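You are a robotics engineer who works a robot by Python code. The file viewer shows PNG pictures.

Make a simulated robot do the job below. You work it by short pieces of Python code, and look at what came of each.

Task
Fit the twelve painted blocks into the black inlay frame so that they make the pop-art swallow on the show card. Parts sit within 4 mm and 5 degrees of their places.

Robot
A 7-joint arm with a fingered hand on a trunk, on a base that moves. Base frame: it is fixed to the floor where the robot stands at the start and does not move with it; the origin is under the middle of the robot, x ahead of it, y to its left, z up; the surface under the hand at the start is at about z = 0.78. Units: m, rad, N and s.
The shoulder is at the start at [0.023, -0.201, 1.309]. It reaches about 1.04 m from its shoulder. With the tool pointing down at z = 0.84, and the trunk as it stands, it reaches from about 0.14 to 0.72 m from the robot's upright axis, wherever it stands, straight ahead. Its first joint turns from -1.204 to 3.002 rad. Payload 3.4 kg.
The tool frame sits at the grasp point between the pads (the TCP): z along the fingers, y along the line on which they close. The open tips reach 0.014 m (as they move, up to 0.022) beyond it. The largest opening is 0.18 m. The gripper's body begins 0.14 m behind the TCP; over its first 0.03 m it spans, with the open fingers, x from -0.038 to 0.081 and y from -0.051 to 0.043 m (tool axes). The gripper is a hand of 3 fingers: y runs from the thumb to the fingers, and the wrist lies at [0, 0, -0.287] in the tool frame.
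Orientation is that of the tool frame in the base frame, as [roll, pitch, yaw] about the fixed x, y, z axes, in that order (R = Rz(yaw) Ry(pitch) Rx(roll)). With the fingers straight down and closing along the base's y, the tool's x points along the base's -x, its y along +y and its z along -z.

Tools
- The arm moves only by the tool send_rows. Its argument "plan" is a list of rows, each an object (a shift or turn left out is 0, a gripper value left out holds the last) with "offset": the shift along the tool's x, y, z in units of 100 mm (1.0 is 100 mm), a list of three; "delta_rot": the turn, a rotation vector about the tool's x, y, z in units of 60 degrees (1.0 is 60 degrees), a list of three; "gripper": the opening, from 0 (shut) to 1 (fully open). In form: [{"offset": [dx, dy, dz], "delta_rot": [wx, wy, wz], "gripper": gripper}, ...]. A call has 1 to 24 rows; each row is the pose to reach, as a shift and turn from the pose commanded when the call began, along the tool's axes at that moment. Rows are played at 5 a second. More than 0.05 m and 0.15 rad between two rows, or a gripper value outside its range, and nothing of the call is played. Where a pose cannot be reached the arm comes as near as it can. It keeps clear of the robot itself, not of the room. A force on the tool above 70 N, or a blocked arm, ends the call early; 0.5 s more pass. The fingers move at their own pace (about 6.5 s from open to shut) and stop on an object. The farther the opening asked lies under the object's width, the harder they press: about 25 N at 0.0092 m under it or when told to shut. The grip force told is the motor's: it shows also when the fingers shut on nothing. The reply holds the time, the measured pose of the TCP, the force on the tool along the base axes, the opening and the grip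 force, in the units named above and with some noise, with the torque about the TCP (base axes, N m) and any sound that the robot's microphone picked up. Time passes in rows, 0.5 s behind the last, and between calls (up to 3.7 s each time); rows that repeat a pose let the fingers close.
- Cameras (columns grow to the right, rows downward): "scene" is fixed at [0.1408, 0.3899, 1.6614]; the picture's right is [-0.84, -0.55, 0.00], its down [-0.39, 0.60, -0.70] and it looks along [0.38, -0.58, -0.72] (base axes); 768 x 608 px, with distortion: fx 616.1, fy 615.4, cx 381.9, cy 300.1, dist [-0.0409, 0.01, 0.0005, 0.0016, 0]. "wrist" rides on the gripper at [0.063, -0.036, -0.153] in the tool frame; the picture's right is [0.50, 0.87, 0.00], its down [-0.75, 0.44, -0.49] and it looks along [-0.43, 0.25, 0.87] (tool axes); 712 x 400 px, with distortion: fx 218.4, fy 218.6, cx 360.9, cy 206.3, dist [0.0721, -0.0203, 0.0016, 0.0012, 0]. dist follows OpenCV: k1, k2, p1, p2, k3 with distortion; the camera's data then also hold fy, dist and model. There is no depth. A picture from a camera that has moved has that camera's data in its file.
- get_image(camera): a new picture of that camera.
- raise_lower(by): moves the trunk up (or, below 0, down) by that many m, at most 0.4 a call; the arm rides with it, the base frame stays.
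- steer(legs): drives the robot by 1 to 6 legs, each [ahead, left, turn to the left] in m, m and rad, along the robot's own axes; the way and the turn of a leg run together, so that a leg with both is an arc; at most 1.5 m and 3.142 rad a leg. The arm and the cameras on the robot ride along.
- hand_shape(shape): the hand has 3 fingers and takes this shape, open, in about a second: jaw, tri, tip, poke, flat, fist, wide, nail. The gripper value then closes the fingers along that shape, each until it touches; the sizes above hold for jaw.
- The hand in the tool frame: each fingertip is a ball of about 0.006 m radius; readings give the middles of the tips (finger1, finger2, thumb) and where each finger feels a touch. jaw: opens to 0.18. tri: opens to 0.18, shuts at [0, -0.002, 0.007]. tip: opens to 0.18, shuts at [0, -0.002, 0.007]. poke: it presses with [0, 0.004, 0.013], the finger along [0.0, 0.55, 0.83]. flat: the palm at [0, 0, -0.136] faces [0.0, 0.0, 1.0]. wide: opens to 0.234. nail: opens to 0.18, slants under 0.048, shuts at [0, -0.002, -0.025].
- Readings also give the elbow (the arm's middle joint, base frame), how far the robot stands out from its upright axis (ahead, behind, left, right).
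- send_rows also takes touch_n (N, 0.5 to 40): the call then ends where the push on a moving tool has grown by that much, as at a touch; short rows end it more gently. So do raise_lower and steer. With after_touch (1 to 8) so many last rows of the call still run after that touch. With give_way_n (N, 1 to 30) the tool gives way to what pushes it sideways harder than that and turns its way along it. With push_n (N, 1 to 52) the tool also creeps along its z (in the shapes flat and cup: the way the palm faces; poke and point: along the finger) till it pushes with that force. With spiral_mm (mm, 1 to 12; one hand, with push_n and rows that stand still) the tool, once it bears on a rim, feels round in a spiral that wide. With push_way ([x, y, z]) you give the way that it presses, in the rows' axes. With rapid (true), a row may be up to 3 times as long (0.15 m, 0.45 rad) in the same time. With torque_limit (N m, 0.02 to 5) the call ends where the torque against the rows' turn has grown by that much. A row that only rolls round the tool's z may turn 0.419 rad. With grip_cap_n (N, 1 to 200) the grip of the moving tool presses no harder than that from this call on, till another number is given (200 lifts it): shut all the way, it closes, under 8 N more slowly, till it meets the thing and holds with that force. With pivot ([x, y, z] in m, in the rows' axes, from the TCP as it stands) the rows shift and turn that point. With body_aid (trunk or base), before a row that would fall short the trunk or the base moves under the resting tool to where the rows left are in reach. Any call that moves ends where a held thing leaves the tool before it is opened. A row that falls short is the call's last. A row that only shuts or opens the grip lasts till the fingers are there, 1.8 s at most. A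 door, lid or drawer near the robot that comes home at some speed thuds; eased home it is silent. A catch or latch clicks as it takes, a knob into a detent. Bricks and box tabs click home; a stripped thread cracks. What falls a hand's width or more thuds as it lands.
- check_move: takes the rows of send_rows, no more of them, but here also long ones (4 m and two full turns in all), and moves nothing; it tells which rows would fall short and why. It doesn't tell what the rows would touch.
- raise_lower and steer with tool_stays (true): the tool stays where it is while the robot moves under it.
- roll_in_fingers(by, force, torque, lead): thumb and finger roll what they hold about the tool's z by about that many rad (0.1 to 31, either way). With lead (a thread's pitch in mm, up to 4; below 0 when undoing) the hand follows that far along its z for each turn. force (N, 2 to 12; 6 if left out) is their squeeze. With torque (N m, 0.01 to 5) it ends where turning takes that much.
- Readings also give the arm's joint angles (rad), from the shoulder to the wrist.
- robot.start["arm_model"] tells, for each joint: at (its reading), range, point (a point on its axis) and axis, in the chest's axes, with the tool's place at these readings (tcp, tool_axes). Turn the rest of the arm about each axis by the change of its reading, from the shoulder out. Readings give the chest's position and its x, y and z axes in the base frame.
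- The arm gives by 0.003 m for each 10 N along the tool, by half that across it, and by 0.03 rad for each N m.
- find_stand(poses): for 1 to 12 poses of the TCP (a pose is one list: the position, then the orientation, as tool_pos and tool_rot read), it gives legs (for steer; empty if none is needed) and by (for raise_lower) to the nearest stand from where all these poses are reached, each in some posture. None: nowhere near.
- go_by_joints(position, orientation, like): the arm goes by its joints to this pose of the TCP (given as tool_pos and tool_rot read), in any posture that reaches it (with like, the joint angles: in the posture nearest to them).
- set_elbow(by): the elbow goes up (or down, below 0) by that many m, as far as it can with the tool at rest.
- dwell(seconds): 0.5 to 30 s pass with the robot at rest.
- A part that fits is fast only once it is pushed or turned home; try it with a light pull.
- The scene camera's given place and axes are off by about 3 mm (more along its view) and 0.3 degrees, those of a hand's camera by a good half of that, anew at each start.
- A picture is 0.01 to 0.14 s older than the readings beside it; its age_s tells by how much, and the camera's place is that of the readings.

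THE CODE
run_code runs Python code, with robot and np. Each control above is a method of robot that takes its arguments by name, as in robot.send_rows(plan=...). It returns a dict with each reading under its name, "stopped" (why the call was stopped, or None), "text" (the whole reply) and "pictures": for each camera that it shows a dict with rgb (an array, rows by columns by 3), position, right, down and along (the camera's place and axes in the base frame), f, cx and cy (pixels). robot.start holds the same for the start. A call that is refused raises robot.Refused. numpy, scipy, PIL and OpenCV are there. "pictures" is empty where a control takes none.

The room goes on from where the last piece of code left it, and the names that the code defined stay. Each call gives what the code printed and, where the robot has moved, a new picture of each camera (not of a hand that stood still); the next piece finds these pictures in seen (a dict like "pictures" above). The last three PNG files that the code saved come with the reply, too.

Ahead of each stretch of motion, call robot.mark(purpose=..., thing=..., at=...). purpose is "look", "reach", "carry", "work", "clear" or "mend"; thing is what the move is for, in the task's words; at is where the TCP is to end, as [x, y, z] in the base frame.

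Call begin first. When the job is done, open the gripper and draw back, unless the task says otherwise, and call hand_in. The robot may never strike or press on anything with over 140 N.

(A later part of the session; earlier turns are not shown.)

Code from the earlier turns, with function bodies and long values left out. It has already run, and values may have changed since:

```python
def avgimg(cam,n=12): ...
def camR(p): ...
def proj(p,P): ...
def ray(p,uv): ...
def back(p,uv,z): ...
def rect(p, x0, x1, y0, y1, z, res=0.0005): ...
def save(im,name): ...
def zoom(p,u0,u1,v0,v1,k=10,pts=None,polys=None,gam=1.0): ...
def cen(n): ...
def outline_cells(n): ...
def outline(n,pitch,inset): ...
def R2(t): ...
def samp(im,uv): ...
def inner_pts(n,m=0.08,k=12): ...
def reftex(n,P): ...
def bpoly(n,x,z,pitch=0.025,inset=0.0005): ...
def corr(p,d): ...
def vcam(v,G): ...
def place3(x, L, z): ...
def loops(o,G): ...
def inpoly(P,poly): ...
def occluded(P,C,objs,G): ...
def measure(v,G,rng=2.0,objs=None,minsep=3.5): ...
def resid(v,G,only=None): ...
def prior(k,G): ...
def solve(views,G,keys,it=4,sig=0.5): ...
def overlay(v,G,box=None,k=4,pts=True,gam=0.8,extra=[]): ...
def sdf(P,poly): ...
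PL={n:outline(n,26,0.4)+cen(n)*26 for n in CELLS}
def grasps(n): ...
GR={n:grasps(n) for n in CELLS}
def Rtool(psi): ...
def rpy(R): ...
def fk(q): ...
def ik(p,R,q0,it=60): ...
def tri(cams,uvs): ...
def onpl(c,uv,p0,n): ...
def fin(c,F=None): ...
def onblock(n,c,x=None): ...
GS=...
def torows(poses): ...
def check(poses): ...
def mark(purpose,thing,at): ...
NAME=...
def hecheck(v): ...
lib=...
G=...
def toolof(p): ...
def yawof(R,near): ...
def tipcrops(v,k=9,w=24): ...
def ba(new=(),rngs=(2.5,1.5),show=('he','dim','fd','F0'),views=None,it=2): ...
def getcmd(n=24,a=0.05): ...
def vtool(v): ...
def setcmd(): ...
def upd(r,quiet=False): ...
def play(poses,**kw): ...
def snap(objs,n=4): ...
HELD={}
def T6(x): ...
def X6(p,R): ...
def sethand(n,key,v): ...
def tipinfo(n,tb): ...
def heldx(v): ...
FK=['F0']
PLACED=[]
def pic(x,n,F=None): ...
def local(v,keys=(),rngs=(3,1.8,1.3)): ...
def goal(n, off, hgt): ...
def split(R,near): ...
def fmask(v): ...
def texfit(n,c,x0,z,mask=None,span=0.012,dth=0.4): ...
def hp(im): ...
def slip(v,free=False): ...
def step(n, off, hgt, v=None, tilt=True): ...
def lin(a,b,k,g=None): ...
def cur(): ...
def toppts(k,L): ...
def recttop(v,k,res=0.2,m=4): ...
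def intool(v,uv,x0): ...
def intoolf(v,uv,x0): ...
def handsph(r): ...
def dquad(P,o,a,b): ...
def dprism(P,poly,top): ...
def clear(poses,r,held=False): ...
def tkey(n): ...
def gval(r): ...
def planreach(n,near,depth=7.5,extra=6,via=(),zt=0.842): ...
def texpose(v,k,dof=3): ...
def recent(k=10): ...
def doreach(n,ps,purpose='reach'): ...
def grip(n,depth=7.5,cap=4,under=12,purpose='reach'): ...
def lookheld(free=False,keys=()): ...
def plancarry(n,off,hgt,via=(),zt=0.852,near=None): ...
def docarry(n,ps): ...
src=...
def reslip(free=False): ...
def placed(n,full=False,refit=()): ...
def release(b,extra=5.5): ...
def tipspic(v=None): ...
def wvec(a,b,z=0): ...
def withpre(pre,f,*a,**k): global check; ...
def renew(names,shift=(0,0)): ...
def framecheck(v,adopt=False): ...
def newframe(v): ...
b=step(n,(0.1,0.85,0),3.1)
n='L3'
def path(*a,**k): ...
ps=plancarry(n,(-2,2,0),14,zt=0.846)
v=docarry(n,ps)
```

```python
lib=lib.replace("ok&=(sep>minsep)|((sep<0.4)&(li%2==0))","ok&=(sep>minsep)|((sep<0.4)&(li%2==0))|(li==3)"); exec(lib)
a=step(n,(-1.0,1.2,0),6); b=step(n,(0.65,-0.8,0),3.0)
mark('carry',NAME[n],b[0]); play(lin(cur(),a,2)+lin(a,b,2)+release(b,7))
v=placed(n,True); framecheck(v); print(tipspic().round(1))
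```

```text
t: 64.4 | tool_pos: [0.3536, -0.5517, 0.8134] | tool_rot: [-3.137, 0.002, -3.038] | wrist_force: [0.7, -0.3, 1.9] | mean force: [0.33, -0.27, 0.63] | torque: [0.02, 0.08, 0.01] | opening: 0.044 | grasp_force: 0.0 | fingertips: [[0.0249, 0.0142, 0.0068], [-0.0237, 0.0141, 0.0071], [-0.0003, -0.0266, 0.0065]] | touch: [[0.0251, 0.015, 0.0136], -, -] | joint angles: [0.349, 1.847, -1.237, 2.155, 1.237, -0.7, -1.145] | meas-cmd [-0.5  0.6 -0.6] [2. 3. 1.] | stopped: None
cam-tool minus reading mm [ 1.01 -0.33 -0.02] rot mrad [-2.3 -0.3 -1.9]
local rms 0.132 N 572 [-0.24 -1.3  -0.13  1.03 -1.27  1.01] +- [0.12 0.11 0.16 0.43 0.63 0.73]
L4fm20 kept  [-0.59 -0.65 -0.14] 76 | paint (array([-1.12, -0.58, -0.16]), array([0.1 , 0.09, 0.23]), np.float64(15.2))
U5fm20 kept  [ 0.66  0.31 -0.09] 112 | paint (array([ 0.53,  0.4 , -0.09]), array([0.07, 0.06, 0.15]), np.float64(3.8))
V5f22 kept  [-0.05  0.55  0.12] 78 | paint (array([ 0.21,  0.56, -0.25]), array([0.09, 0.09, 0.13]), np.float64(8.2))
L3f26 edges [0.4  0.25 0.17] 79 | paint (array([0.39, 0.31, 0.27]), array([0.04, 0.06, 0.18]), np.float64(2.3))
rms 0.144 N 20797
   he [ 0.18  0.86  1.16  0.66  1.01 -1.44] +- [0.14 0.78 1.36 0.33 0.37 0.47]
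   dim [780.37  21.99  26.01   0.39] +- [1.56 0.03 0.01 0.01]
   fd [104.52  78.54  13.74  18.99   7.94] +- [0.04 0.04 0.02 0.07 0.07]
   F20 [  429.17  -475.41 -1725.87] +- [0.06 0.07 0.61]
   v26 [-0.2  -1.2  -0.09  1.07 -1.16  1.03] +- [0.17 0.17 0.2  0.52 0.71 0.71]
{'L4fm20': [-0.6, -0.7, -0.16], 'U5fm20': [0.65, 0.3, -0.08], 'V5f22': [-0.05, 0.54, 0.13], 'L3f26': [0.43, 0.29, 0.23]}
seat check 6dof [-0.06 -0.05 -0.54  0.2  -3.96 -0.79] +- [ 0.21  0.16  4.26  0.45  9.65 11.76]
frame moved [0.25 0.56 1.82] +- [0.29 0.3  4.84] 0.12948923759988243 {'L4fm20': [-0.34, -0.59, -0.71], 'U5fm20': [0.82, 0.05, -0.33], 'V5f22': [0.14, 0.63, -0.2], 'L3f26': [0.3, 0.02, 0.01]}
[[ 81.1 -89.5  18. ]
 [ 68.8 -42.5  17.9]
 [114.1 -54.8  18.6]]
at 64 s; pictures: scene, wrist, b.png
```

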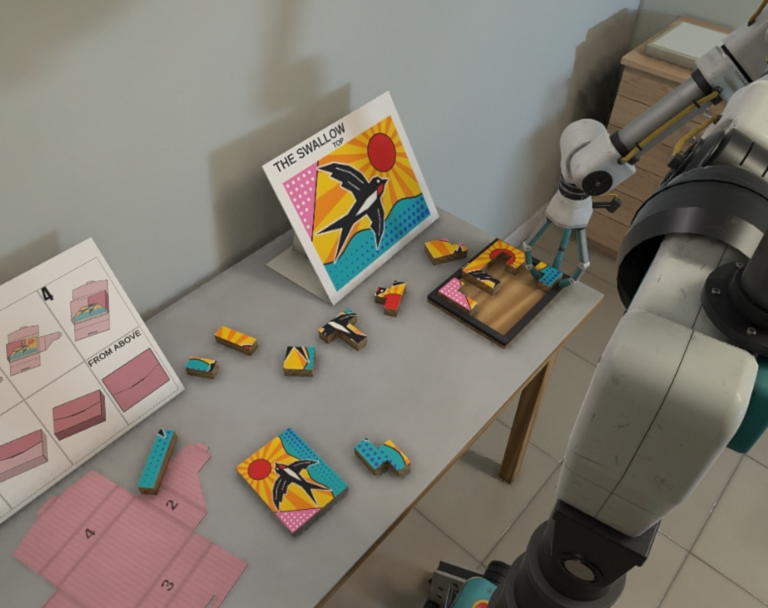

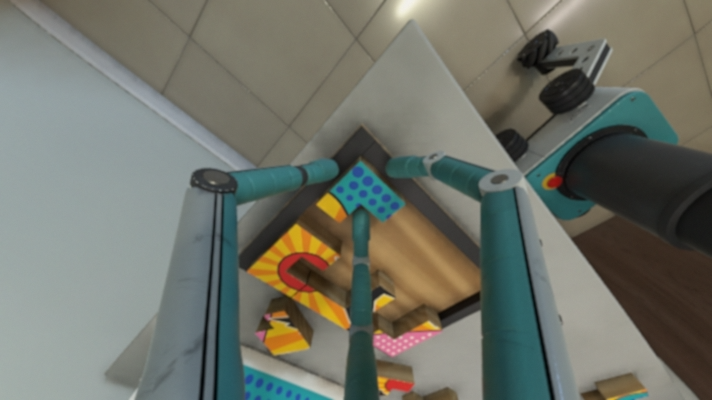

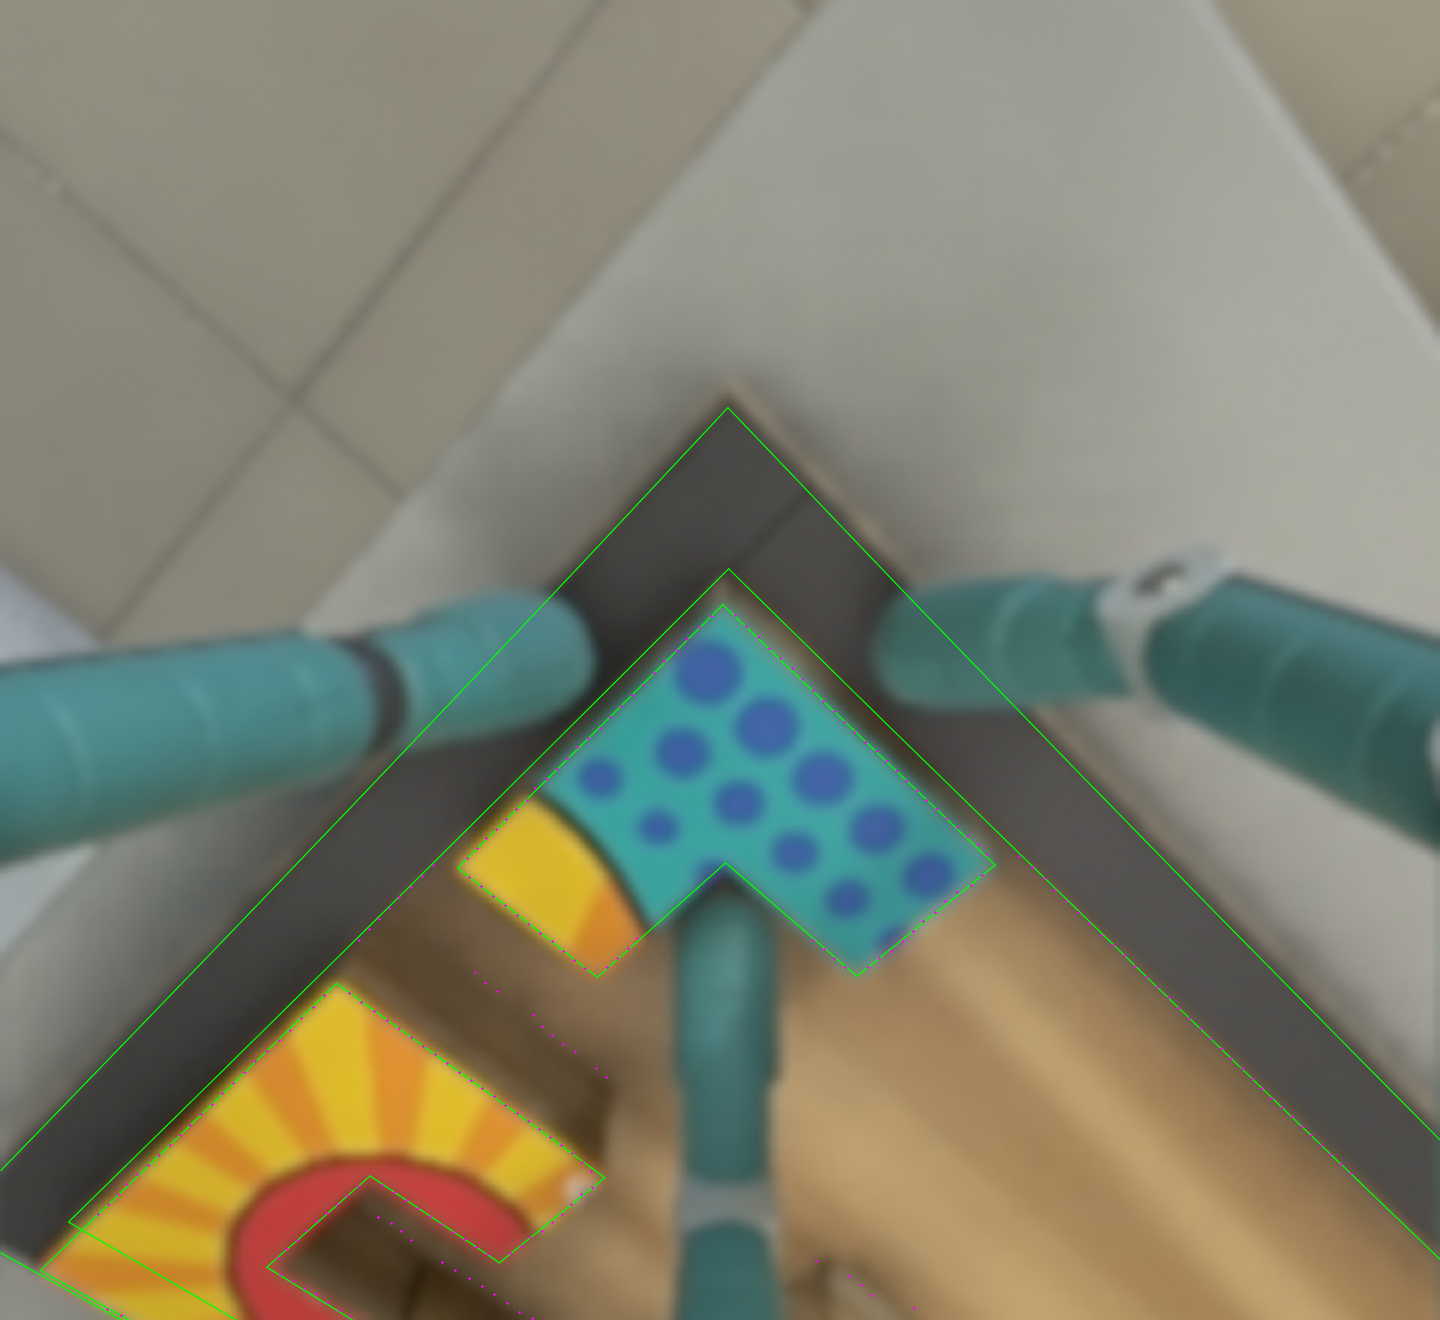

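```python
tp=tipspic(); d=np.array([72.9,-47.2])-tp[1,:2]; print(d)
p0,R0=cur(); pre=[(p0+wvec(*(d*0.3),1.3),R0,None),(p0+wvec(*(d*0.85),1.2),R0,None),(p0+wvec(*d,1.0),R0,None)]
mark('work',NAME[n],pre[-1][0]); play(pre)
v=placed(None,refit=('L3',)); framecheck(v); print(tipspic().round(1))
g=[g for g in GR['P5'] if g['ph'] in(36,39,81,84)]
for q in g: print(q['ph'],q['c'],q['r'],q['tips'].round(1).tolist(),q['off'],q['mg'])
```

```text
[ 4.1183 -4.7004]
t: 65.2 | tool_pos: [0.3491, -0.5559, 0.8146] | tool_rot: [-3.137, 0.004, -3.038] | wrist_force: [1.3, -0.7, 0.5] | torque: [-0.01, -0.03, 0.0] | opening: 0.0432 | grasp_force: 0.2 | fingertips: [[0.0254, 0.0155, 0.0076], [-0.0237, 0.0141, 0.0071], [-0.0003, -0.0266, 0.0065]] | touch: [-, [-0.018, 0.0148, 0.0059], -] | joint angles: [0.346, 1.861, -1.25, 2.159, 1.236, -0.681, -1.148] | meas-cmd [ 0.3 -0.2 -0.4] [2. 1. 1.] | stopped: None
cam-tool minus reading mm [ 0.8   0.34 -0.86] rot mrad [-1.3 -0.1 -2.4]
local rms 0.153 N 554 [-0.78 -0.05 -0.13  0.56 -0.67  2.22] +- [0.12 0.11 0.16 0.44 0.62 0.71]
L4fm20 kept  [-0.6  -0.7  -0.16] 71 | paint (array([-1.07, -0.58, -0.04]), array([0.1 , 0.09, 0.24]), np.float64(15.6))
U5fm20 kept  [ 0.65  0.3  -0.08] 102 | paint (array([0.58, 0.47, 0.01]), array([0.07, 0.06, 0.15]), np.float64(4.0))
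V5f22 kept  [-0.05  0.54  0.13] 72 | paint (array([ 0.22,  0.7 , -0.18]), array([0.09, 0.1 , 0.14]), np.float64(8.2))
L3f27 edges [ 0.62 -0.84  0.08] 78 | paint (array([ 0.64, -0.87, -0.07]), array([0.05, 0.06, 0.18]), np.float64(2.3))
local rms 0.142 N 554 [-0.84 -0.05 -0.1   0.49 -0.75  2.07] +- [0.1  0.09 0.16 0.42 0.62 0.63]
{'L4fm20': [-0.6, -0.7, -0.16], 'U5fm20': [0.65, 0.3, -0.08], 'V5f22': [-0.05, 0.54, 0.13], 'L3f27': [0.64, -0.93, -0.02]}
frame moved [0.44 0.38 8.39] +- [0.29 0.29 2.4 ] 0.1466277770425387 {'L4fm20': [0.09, -0.34, -1.19], 'U5fm20': [1.11, -0.48, -0.57], 'V5f22': [0.55, 0.55, -0.57], 'L3f27': [0.24, -1.83, -0.47]}
[[ 83.1 -95.2  17.5]
 [ 72.  -47.4  18.3]
 [117.3 -59.6  19. ]]
36 [-50.0825  30.8885] 36.68952607551448 [[-20.4, 52.5], [-83.6, 45.8], [-46.2, -5.6]] [36. 24.  6.] 5.788488315218856
39 [-49.1104  30.8885] 36.943371216468904 [[-20.4, 54.1], [-83.6, 44.1], [-43.3, -5.6]] [39. 21.  9.] 7.472142795078838
81 [-49.1104  47.1115] 36.94337121646891 [[-43.3, 83.6], [-83.6, 33.9], [-20.4, 23.9]] [ 9. 21. 39.] 8.268824769546484
84 [-50.0825  47.1115] 36.68952607551448 [[-46.2, 83.6], [-83.6, 32.2], [-20.4, 25.5]] [ 6. 24. 36.] 5.3526496680380475
at 65 s; pictures: scene, wrist, b.png
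```

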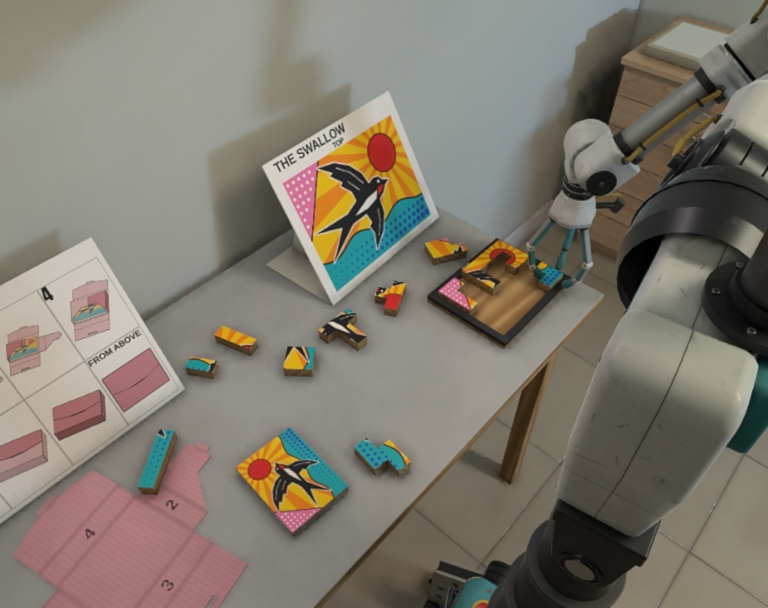

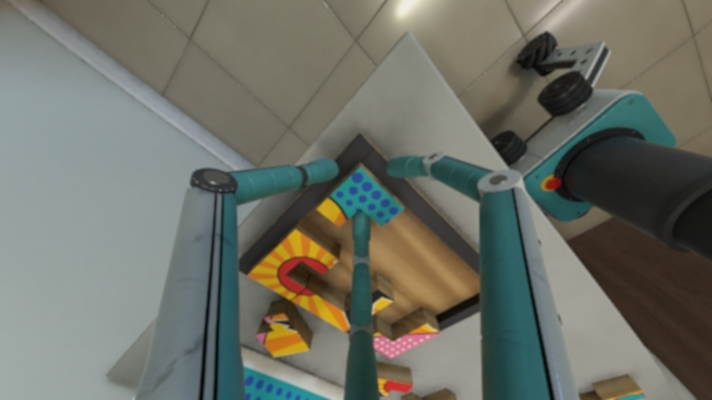

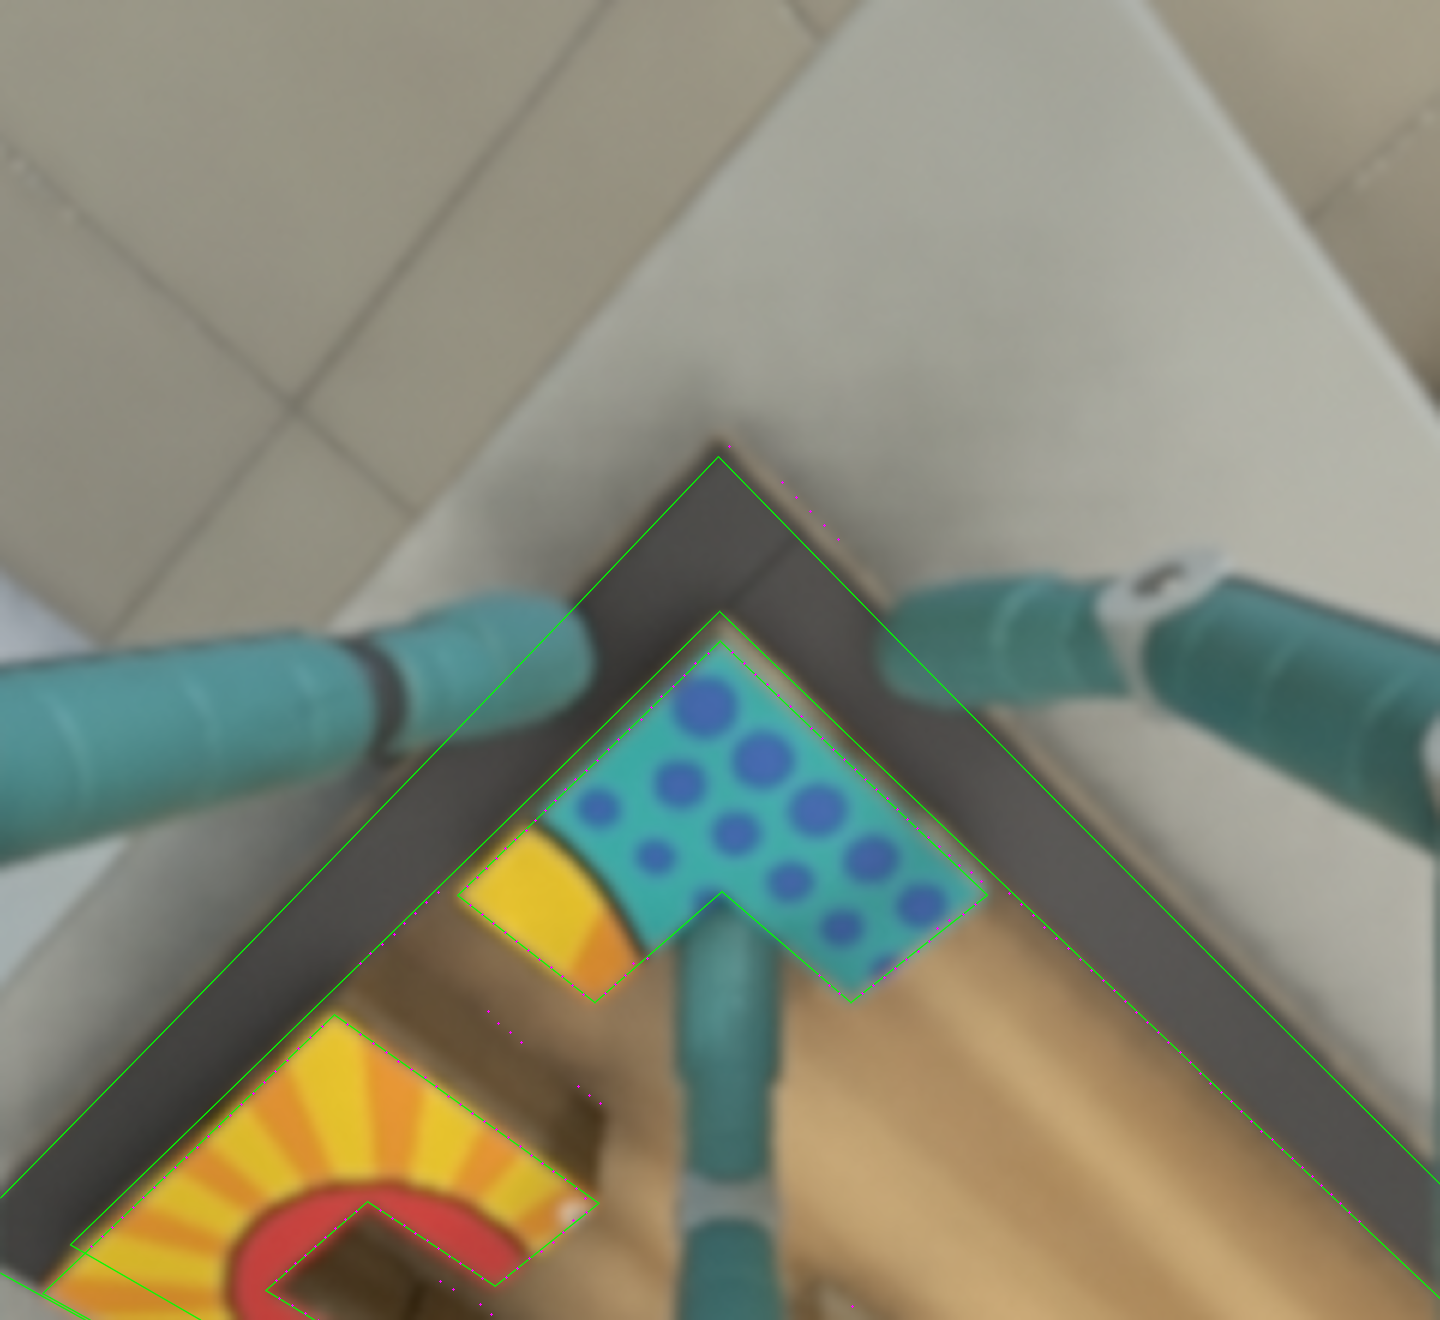

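```python
def solvegrasp(n,ph,es,rad=5.3):
    poly=PL[n]; E=np.roll(poly,-1,0)-poly; T=E/np.linalg.norm(E,axis=1)[:,None]; No=np.c_[T[:,1],-T[:,0]]
    D=np.array([[np.cos(a),np.sin(a)] for a in np.radians([ph,ph+120,ph+240])])
    x=np.linalg.solve(np.array([[*No[e],No[e]@d] for e,d in zip(es,D)]),np.array([No[e]@poly[e]+rad for e in es])); print((x[:2]+x[2]*D).round(1).tolist()); return ph,tuple(x[:2]),x[2]+0.7
GS['P5']=solvegrasp('P5',82,g[2]['es'])
n='P5'; p0,R0=cur(); pre=[(p0+wvec(-2,2,1.5),R0,None)]
ps=withpre(pre,planreach,n,-45,extra=7,zt=0.855,depth=6.3)
v=doreach(n,ps)
```

```text
[[-44.5, 82.9], [-82.9, 33.7], [-21.1, 25.0]]
target [ 0.5708 -0.5217  0.8041] psi -45.1
clearance mm {'card': 35.1, 'P5t': 5.4}
15 rows; every row is in reach
fingertips at the last pose, as now bent (base frame): [[0.563, -0.494, 0.795], [0.598, -0.529, 0.796], [0.552, -0.54, 0.796]]
t: 68.7 | tool_pos: [0.571, -0.5218, 0.8014] | tool_rot: [-3.141, -0.005, 2.351] | wrist_force: [0.3, -0.6, -0.7] | torque: [0.0, 0.0, -0.02] | opening: 0.0752 | grasp_force: 0.1 | fingertips: [[0.0385, 0.0217, 0.0067], [-0.038, 0.0211, 0.0073], [0.0, -0.0438, 0.0066]] | joint angles: [0.588, 1.265, -0.923, 1.693, 1.265, -1.295, -0.401] | meas-cmd [ 0.2 -0.1 -2.7] [ 3.  4. -3.] | stopped: None
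cam-tool minus reading mm [ 0.79 -0.26 -0.62] rot mrad [-1.   1.5 -1.6]
rms 0.143 N 22282
   he [ 0.2   0.82  1.13  0.72  1.07 -1.36] +- [0.13 0.78 1.36 0.32 0.35 0.45]
   dim [780.4   21.99  26.01   0.4 ] +- [1.56 0.03 0.01 0.01]
   P5t [ 578.81 -510.98 2493.27] +- [0.07 0.07 0.89]
   v28 [-0.46  0.38  0.95 -1.3  -0.54  0.09] +- [0.13 0.13 0.14 0.61 0.8  0.44]
tips in block (picture mm) [[-14.9, 19.9, -7.3], [-90.5, 31.4, -8.2], [-43.6, 90.2, -7.1]] dist [11.5 12.9 12.6]
centre err mm [0.55 0.06] tilt [ 0.8  4.9 -0. ]
at 69 s; pictures: scene, wrist, a.png
```

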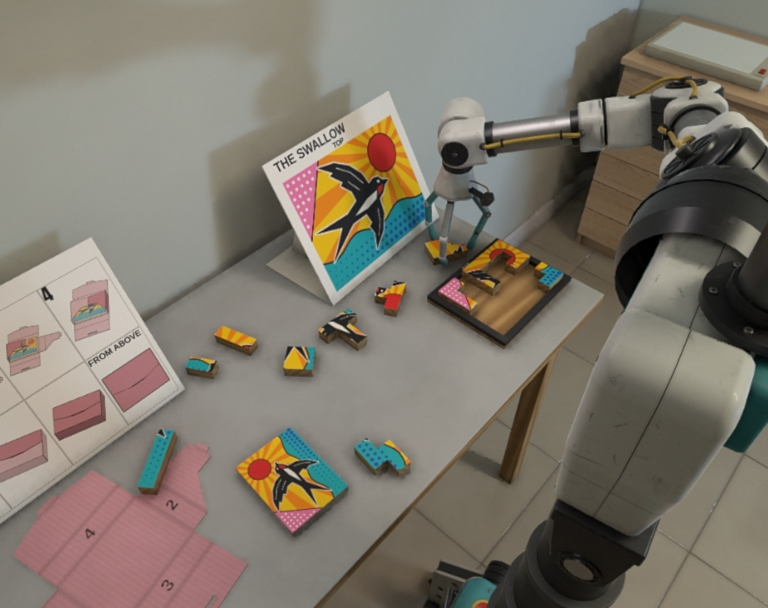

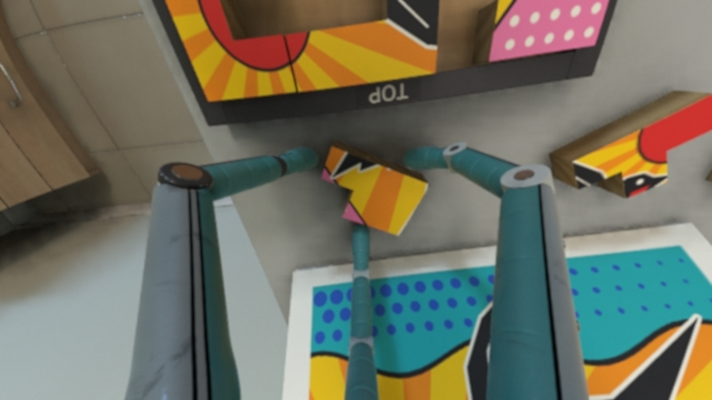

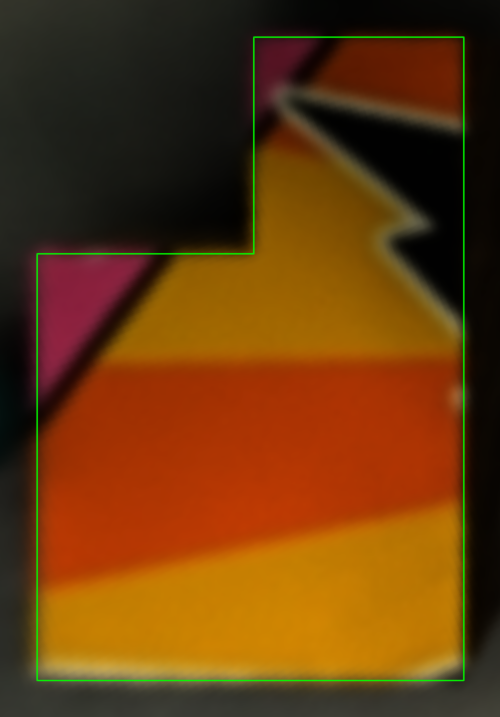

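```python
grip(n,depth=6.3,cap=3.2)
ps=plancarry(n,(-0.4,-2.5,0),26,zt=0.852,near=73)
```

```text
t: 69.8 | tool_pos: [0.5707, -0.5234, 0.8032] | tool_rot: [-3.141, -0.006, 2.351] | wrist_force: [-0.4, -0.9, -0.2] | torque: [-0.03, -0.01, 0.0] | opening: 0.0576 | grasp_force: 3.6 | fingertips: [[0.0294, 0.0167, 0.0076], [-0.0313, 0.0168, 0.0074], [0.0, -0.034, 0.0071]] | touch: [[0.0259, 0.0168, 0.0072], [-0.0255, 0.0166, 0.0072], [0.0008, -0.0293, 0.0071]] | joint angles: [0.586, 1.271, -0.922, 1.698, 1.267, -1.295, -0.4] | meas-cmd [ 0.5 -1.6 -2.2] [ 4.  5. -3.] | stopped: None
cam-tool minus reading mm [-1.19  1.47 -2.04] rot mrad [-2.5  1.4 -1. ]
local rms 0.132 N 828 [ 0.78  0.17  1.67 -0.31 -1.64 -0.44] +- [0.02 0.03 0.07 0.53 0.72 0.19]
moved by grip mm/mrad [  0.51   1.41 -13.34] +- [0.04 0.06 2.31] res 1.7
  6dof [-0.03  0.01  0.4   0.06  4.27  3.04] +- [0.16 0.09 2.57 0.33 8.65 8.07] res 1.7
tips in block (picture mm) [[-22.8, 28.6, -7.1], [-83.0, 36.4, -7.1], [-45.3, 82.7, -6.6]] dist [3.6 5.4 5.1]
to [ 0.4828 -0.433   0.838 ] 73.7
clearance mm {'held-card': 37.8, 'held-L4fm20': 5.3, 'held-V5f22': 5.3}
21 rows; every row is in reach
fingertips at the last pose, as now bent (base frame): [[0.458, -0.457, 0.83], [0.476, -0.398, 0.83], [0.516, -0.442, 0.83]]
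at 70 s; pictures: scene, wrist, b.png
```

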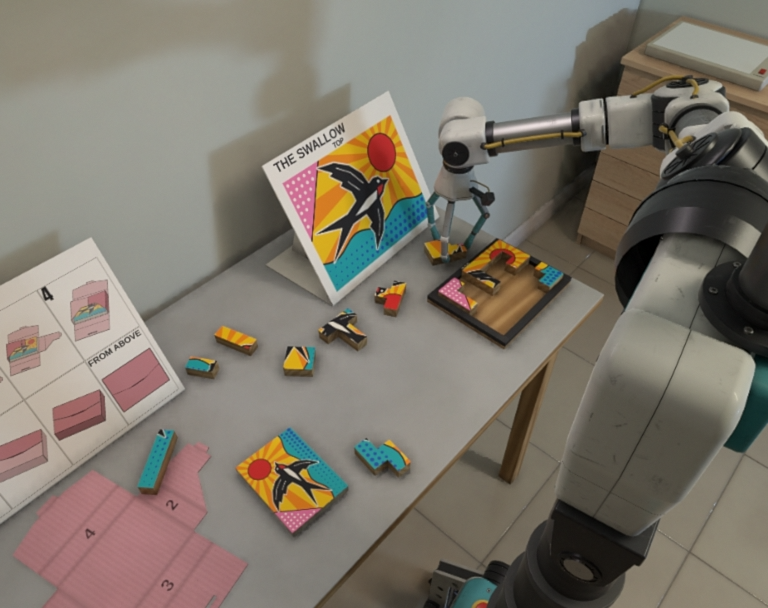

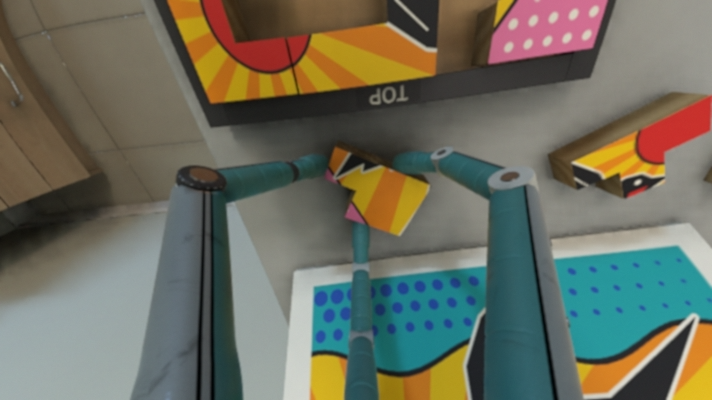

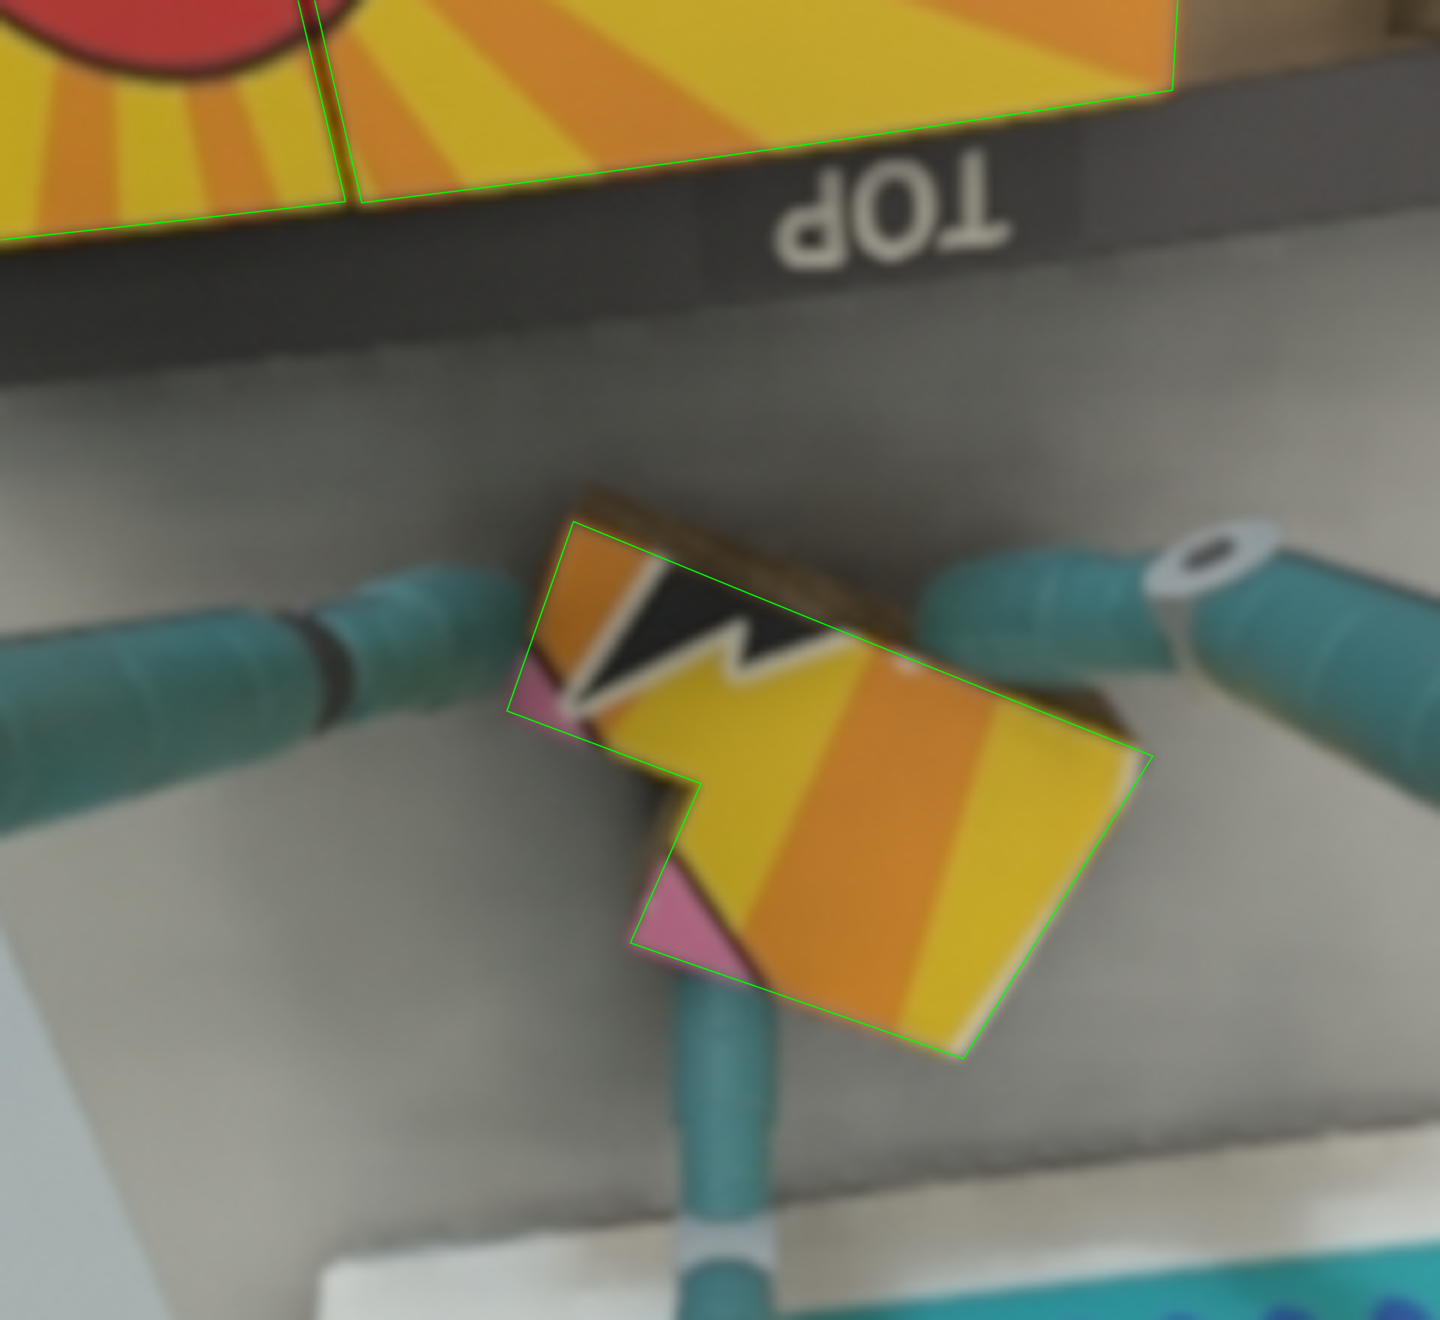

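```python
def topic(P): F=G[FK[0]]; return (P[:,:2]-F[:2])@R2(F[2])*1000
def gapsof(poly):
    out={}
    nb={o[:2]:topic(loops(o,G)[0]) for o in PLACED}; nb['rim']=topic(loops(FK[0],G)[2])
    for a,b in zip(poly,np.roll(poly,-1,0)):
        L=np.linalg.norm(b-a); t=(b-a)/L; no=np.array([t[1],-t[0]]); dr=['+a','+b','-a','-b'][int(np.round(np.arctan2(no[1],no[0])/(np.pi/2)))%4]
        for k,q in nb.items():
            for c,d in zip(q,np.roll(q,-1,0)):
                if (d-c)@t/np.linalg.norm(d-c)>-0.9: continue
                u0,u1=(d-a)@t,(c-a)@t; lo,hi=max(u0,0),min(u1,L)
                if hi-lo<8: continue
                g=min(np.interp([lo,hi],[u0,u1],[(d-a)@no,(c-a)@no]))
                if abs(g)<8: out[dr+k]=min(out.get(dr+k,9),round(float(g),2))
    return dict(sorted(out.items()))
def gaps(): print('gaps now',gapsof(topic(loops(HELD['k'],G)[1])))
def gapsat(n,off): g=gapsof(outline(n,26,G['dim'][3]*1000)@R2(np.radians(off[2])).T+cen(n)*26+off[:2]); return g
v=docarry(n,ps); framecheck(v); gaps()
for o in PLACED: t=texpose(v,o); print(o,pic(G[o],o[:2]).round(2),t and (pic(t[0],o[:2]).round(2),round(t[2],1)))
t=texpose(v,HELD['k']); print('held by paint',pic(t[0],n),(t[0]-G[HELD['k']])*1000,t[1]*1000)
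```

```text
t: 74.4 | tool_pos: [0.4828, -0.4322, 0.8373] | tool_rot: [3.139, -0.001, -1.859] | wrist_force: [-0.3, 0.1, -0.7] | torque: [0.02, -0.03, 0.0] | opening: 0.0569 | grasp_force: 3.1 | fingertips: [[0.0294, 0.0167, 0.0076], [-0.0313, 0.0177, 0.0073], [0.0, -0.034, 0.0071]] | touch: [[0.0254, 0.0184, 0.0074], [-0.0258, 0.0168, 0.0073], [0.0004, -0.0299, 0.008]] | joint angles: [0.496, 1.484, -0.984, 2.168, 1.206, -1.22, -2.129] | meas-cmd [-0.   0.8 -0.7] [ 4.  4. -3.] | stopped: None
cam-tool minus reading mm [-1.07 -0.98 -1.61] rot mrad [-0.4 -0.8  0.7]
local rms 0.102 N 972 [0.57 0.18 1.06 1.38 0.72 0.89] +- [0.03 0.05 0.04 0.43 0.42 0.27]
slip mm/mrad [-0.27 -0.68 -0.18  6.53 -6.75 -5.45] res 2.6 free [-0.29 -0.69 -0.24  5.98 -7.74 -5.34]
held off place (a,b mm, deg) [-0.59 -3.73 -0.39] bottom over floor 25.9 tilt [-2.6 -1.5] vis-cmd [-0.55 -0.02 -1.23]
frame moved [-0.13  0.38  0.05] +- [0.21 0.32 0.89] 0.08583381415553512 {'L4fm20': [-0.78, -0.75, -0.13], 'U5fm20': [0.65, 0.36, 0.03], 'V5f22': [0.2, 0.59, 0.01], 'L3f27': [0.79, -1.04, 0.07]}
 held then [-0.5  -3.68 -0.4 ]
gaps now {'+aV5': 1.03, '+bL4': 3.52, '+brim': 4.58, '-aL4': 0.77}
L4fm20 [-0.8  -0.77  0.09] (array([-0.94, -0.77, -0.01]), np.float64(6.2))
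U5fm20 [ 0.68  0.29 -0.12] (array([ 0.48,  0.29, -0.03]), np.float64(5.7))
V5f22 [0.04 0.55 0.06] (array([-0.11,  0.59,  0.16]), np.float64(14.9))
L3f27 [ 0.64 -0.97 -0.03] (array([ 0.71, -0.99, -0.05]), np.float64(2.8))
held by paint [-0.5713 -3.749  -0.3309] [-0.0258 -0.015   1.074   0.046  -0.637   5.4431] [0.0466 0.1734 2.444  0.3164 8.2476 8.2039]
at 74 s; pictures: scene, wrist, b.png
```

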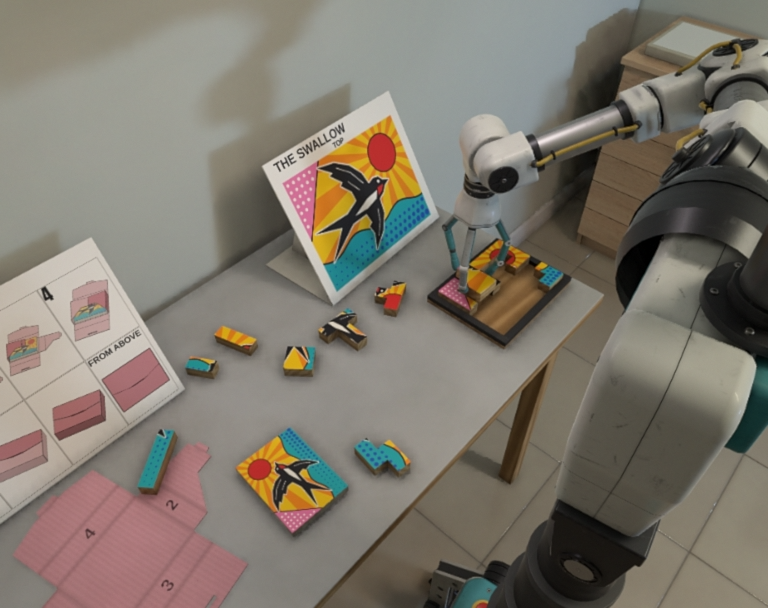

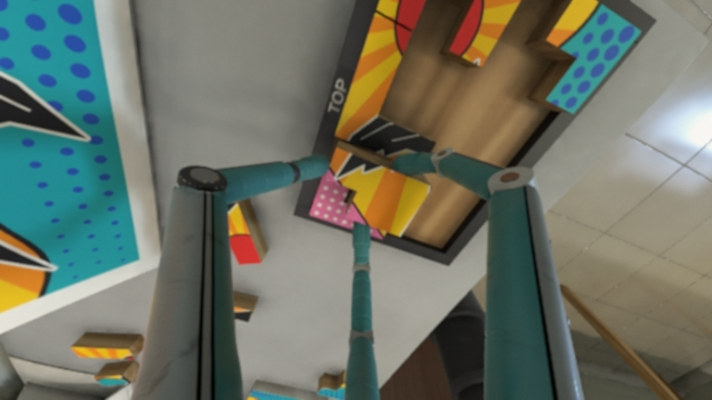

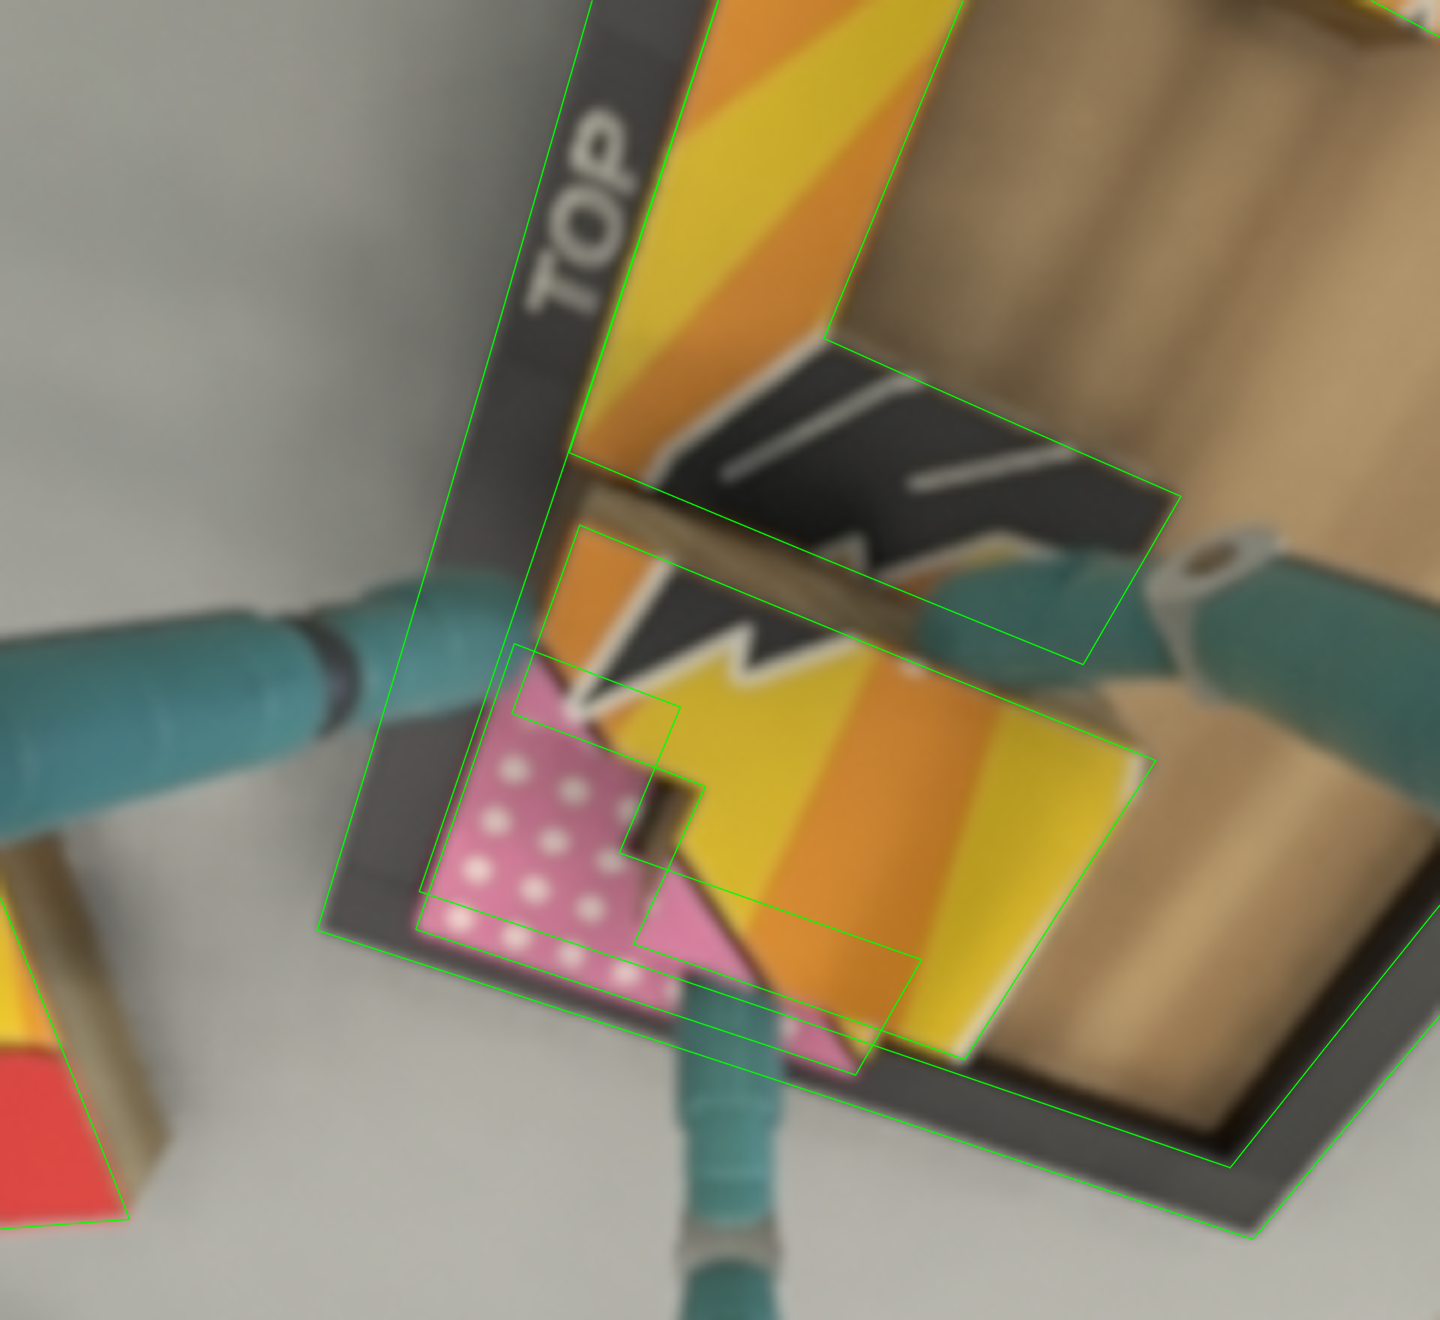

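```python
a=step(n,(-0.4,-3.0,0),24); a2=step(n,(-0.4,-2.0,0),19); b=step(n,(-0.4,0.2,0),15)
mark('carry',NAME[n],b[0]); r=play(lin(cur(),a,1)+lin(a,a2,2)+lin(a2,b,2),touch_n=2.0); v=lookheld(); gaps(); print(tipspic().round(1))
```

```text
t: 75.9 | tool_pos: [0.4864, -0.4337, 0.8267] | tool_rot: [3.137, 0.0, -1.848] | wrist_force: [0.2, 0.4, -0.9] | torque: [0.01, -0.03, 0.0] | opening: 0.0569 | grasp_force: 3.2 | fingertips: [[0.0294, 0.0167, 0.0076], [-0.0313, 0.0177, 0.0073], [0.0, -0.034, 0.0071]] | touch: [[0.0258, 0.0178, 0.0073], [-0.0262, 0.0185, 0.0072], [0.0009, -0.0293, 0.0073]] | joint angles: [0.49, 1.457, -0.99, 2.138, 1.19, -1.215, -2.147] | meas-cmd [-0.3 -0.  -0.4] [3. 4. 1.] | stopped: None
cam-tool minus reading mm [-0.36  0.26 -2.4 ] rot mrad [-0.5 -1.7 -0.7]
local rms 0.111 N 970 [ 0.39 -0.25  1.16  0.82  1.04  0.17] +- [0.03 0.05 0.04 0.43 0.42 0.27]
slip mm/mrad [-0.23 -0.71 -0.12  7.15 -7.23 -4.23] res 2.6 free [-0.2  -0.71 -0.11  8.45 -9.02 -4.08]
held off place (a,b mm, deg) [-0.37  0.44  0.19] bottom over floor 14.6 tilt [-2.3 -1.1] vis-cmd [-0.28 -0.02 -1.62]
gaps now {'+aV5': 1.08, '+bL4': -0.39, '+brim': 0.37, '-aL4': 1.18}
[[-22.9  29.9  29.6]
 [-83.3  36.4  29.9]
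 [-45.9  83.8  29.9]]
at 76 s; pictures: scene, wrist, b.png
```

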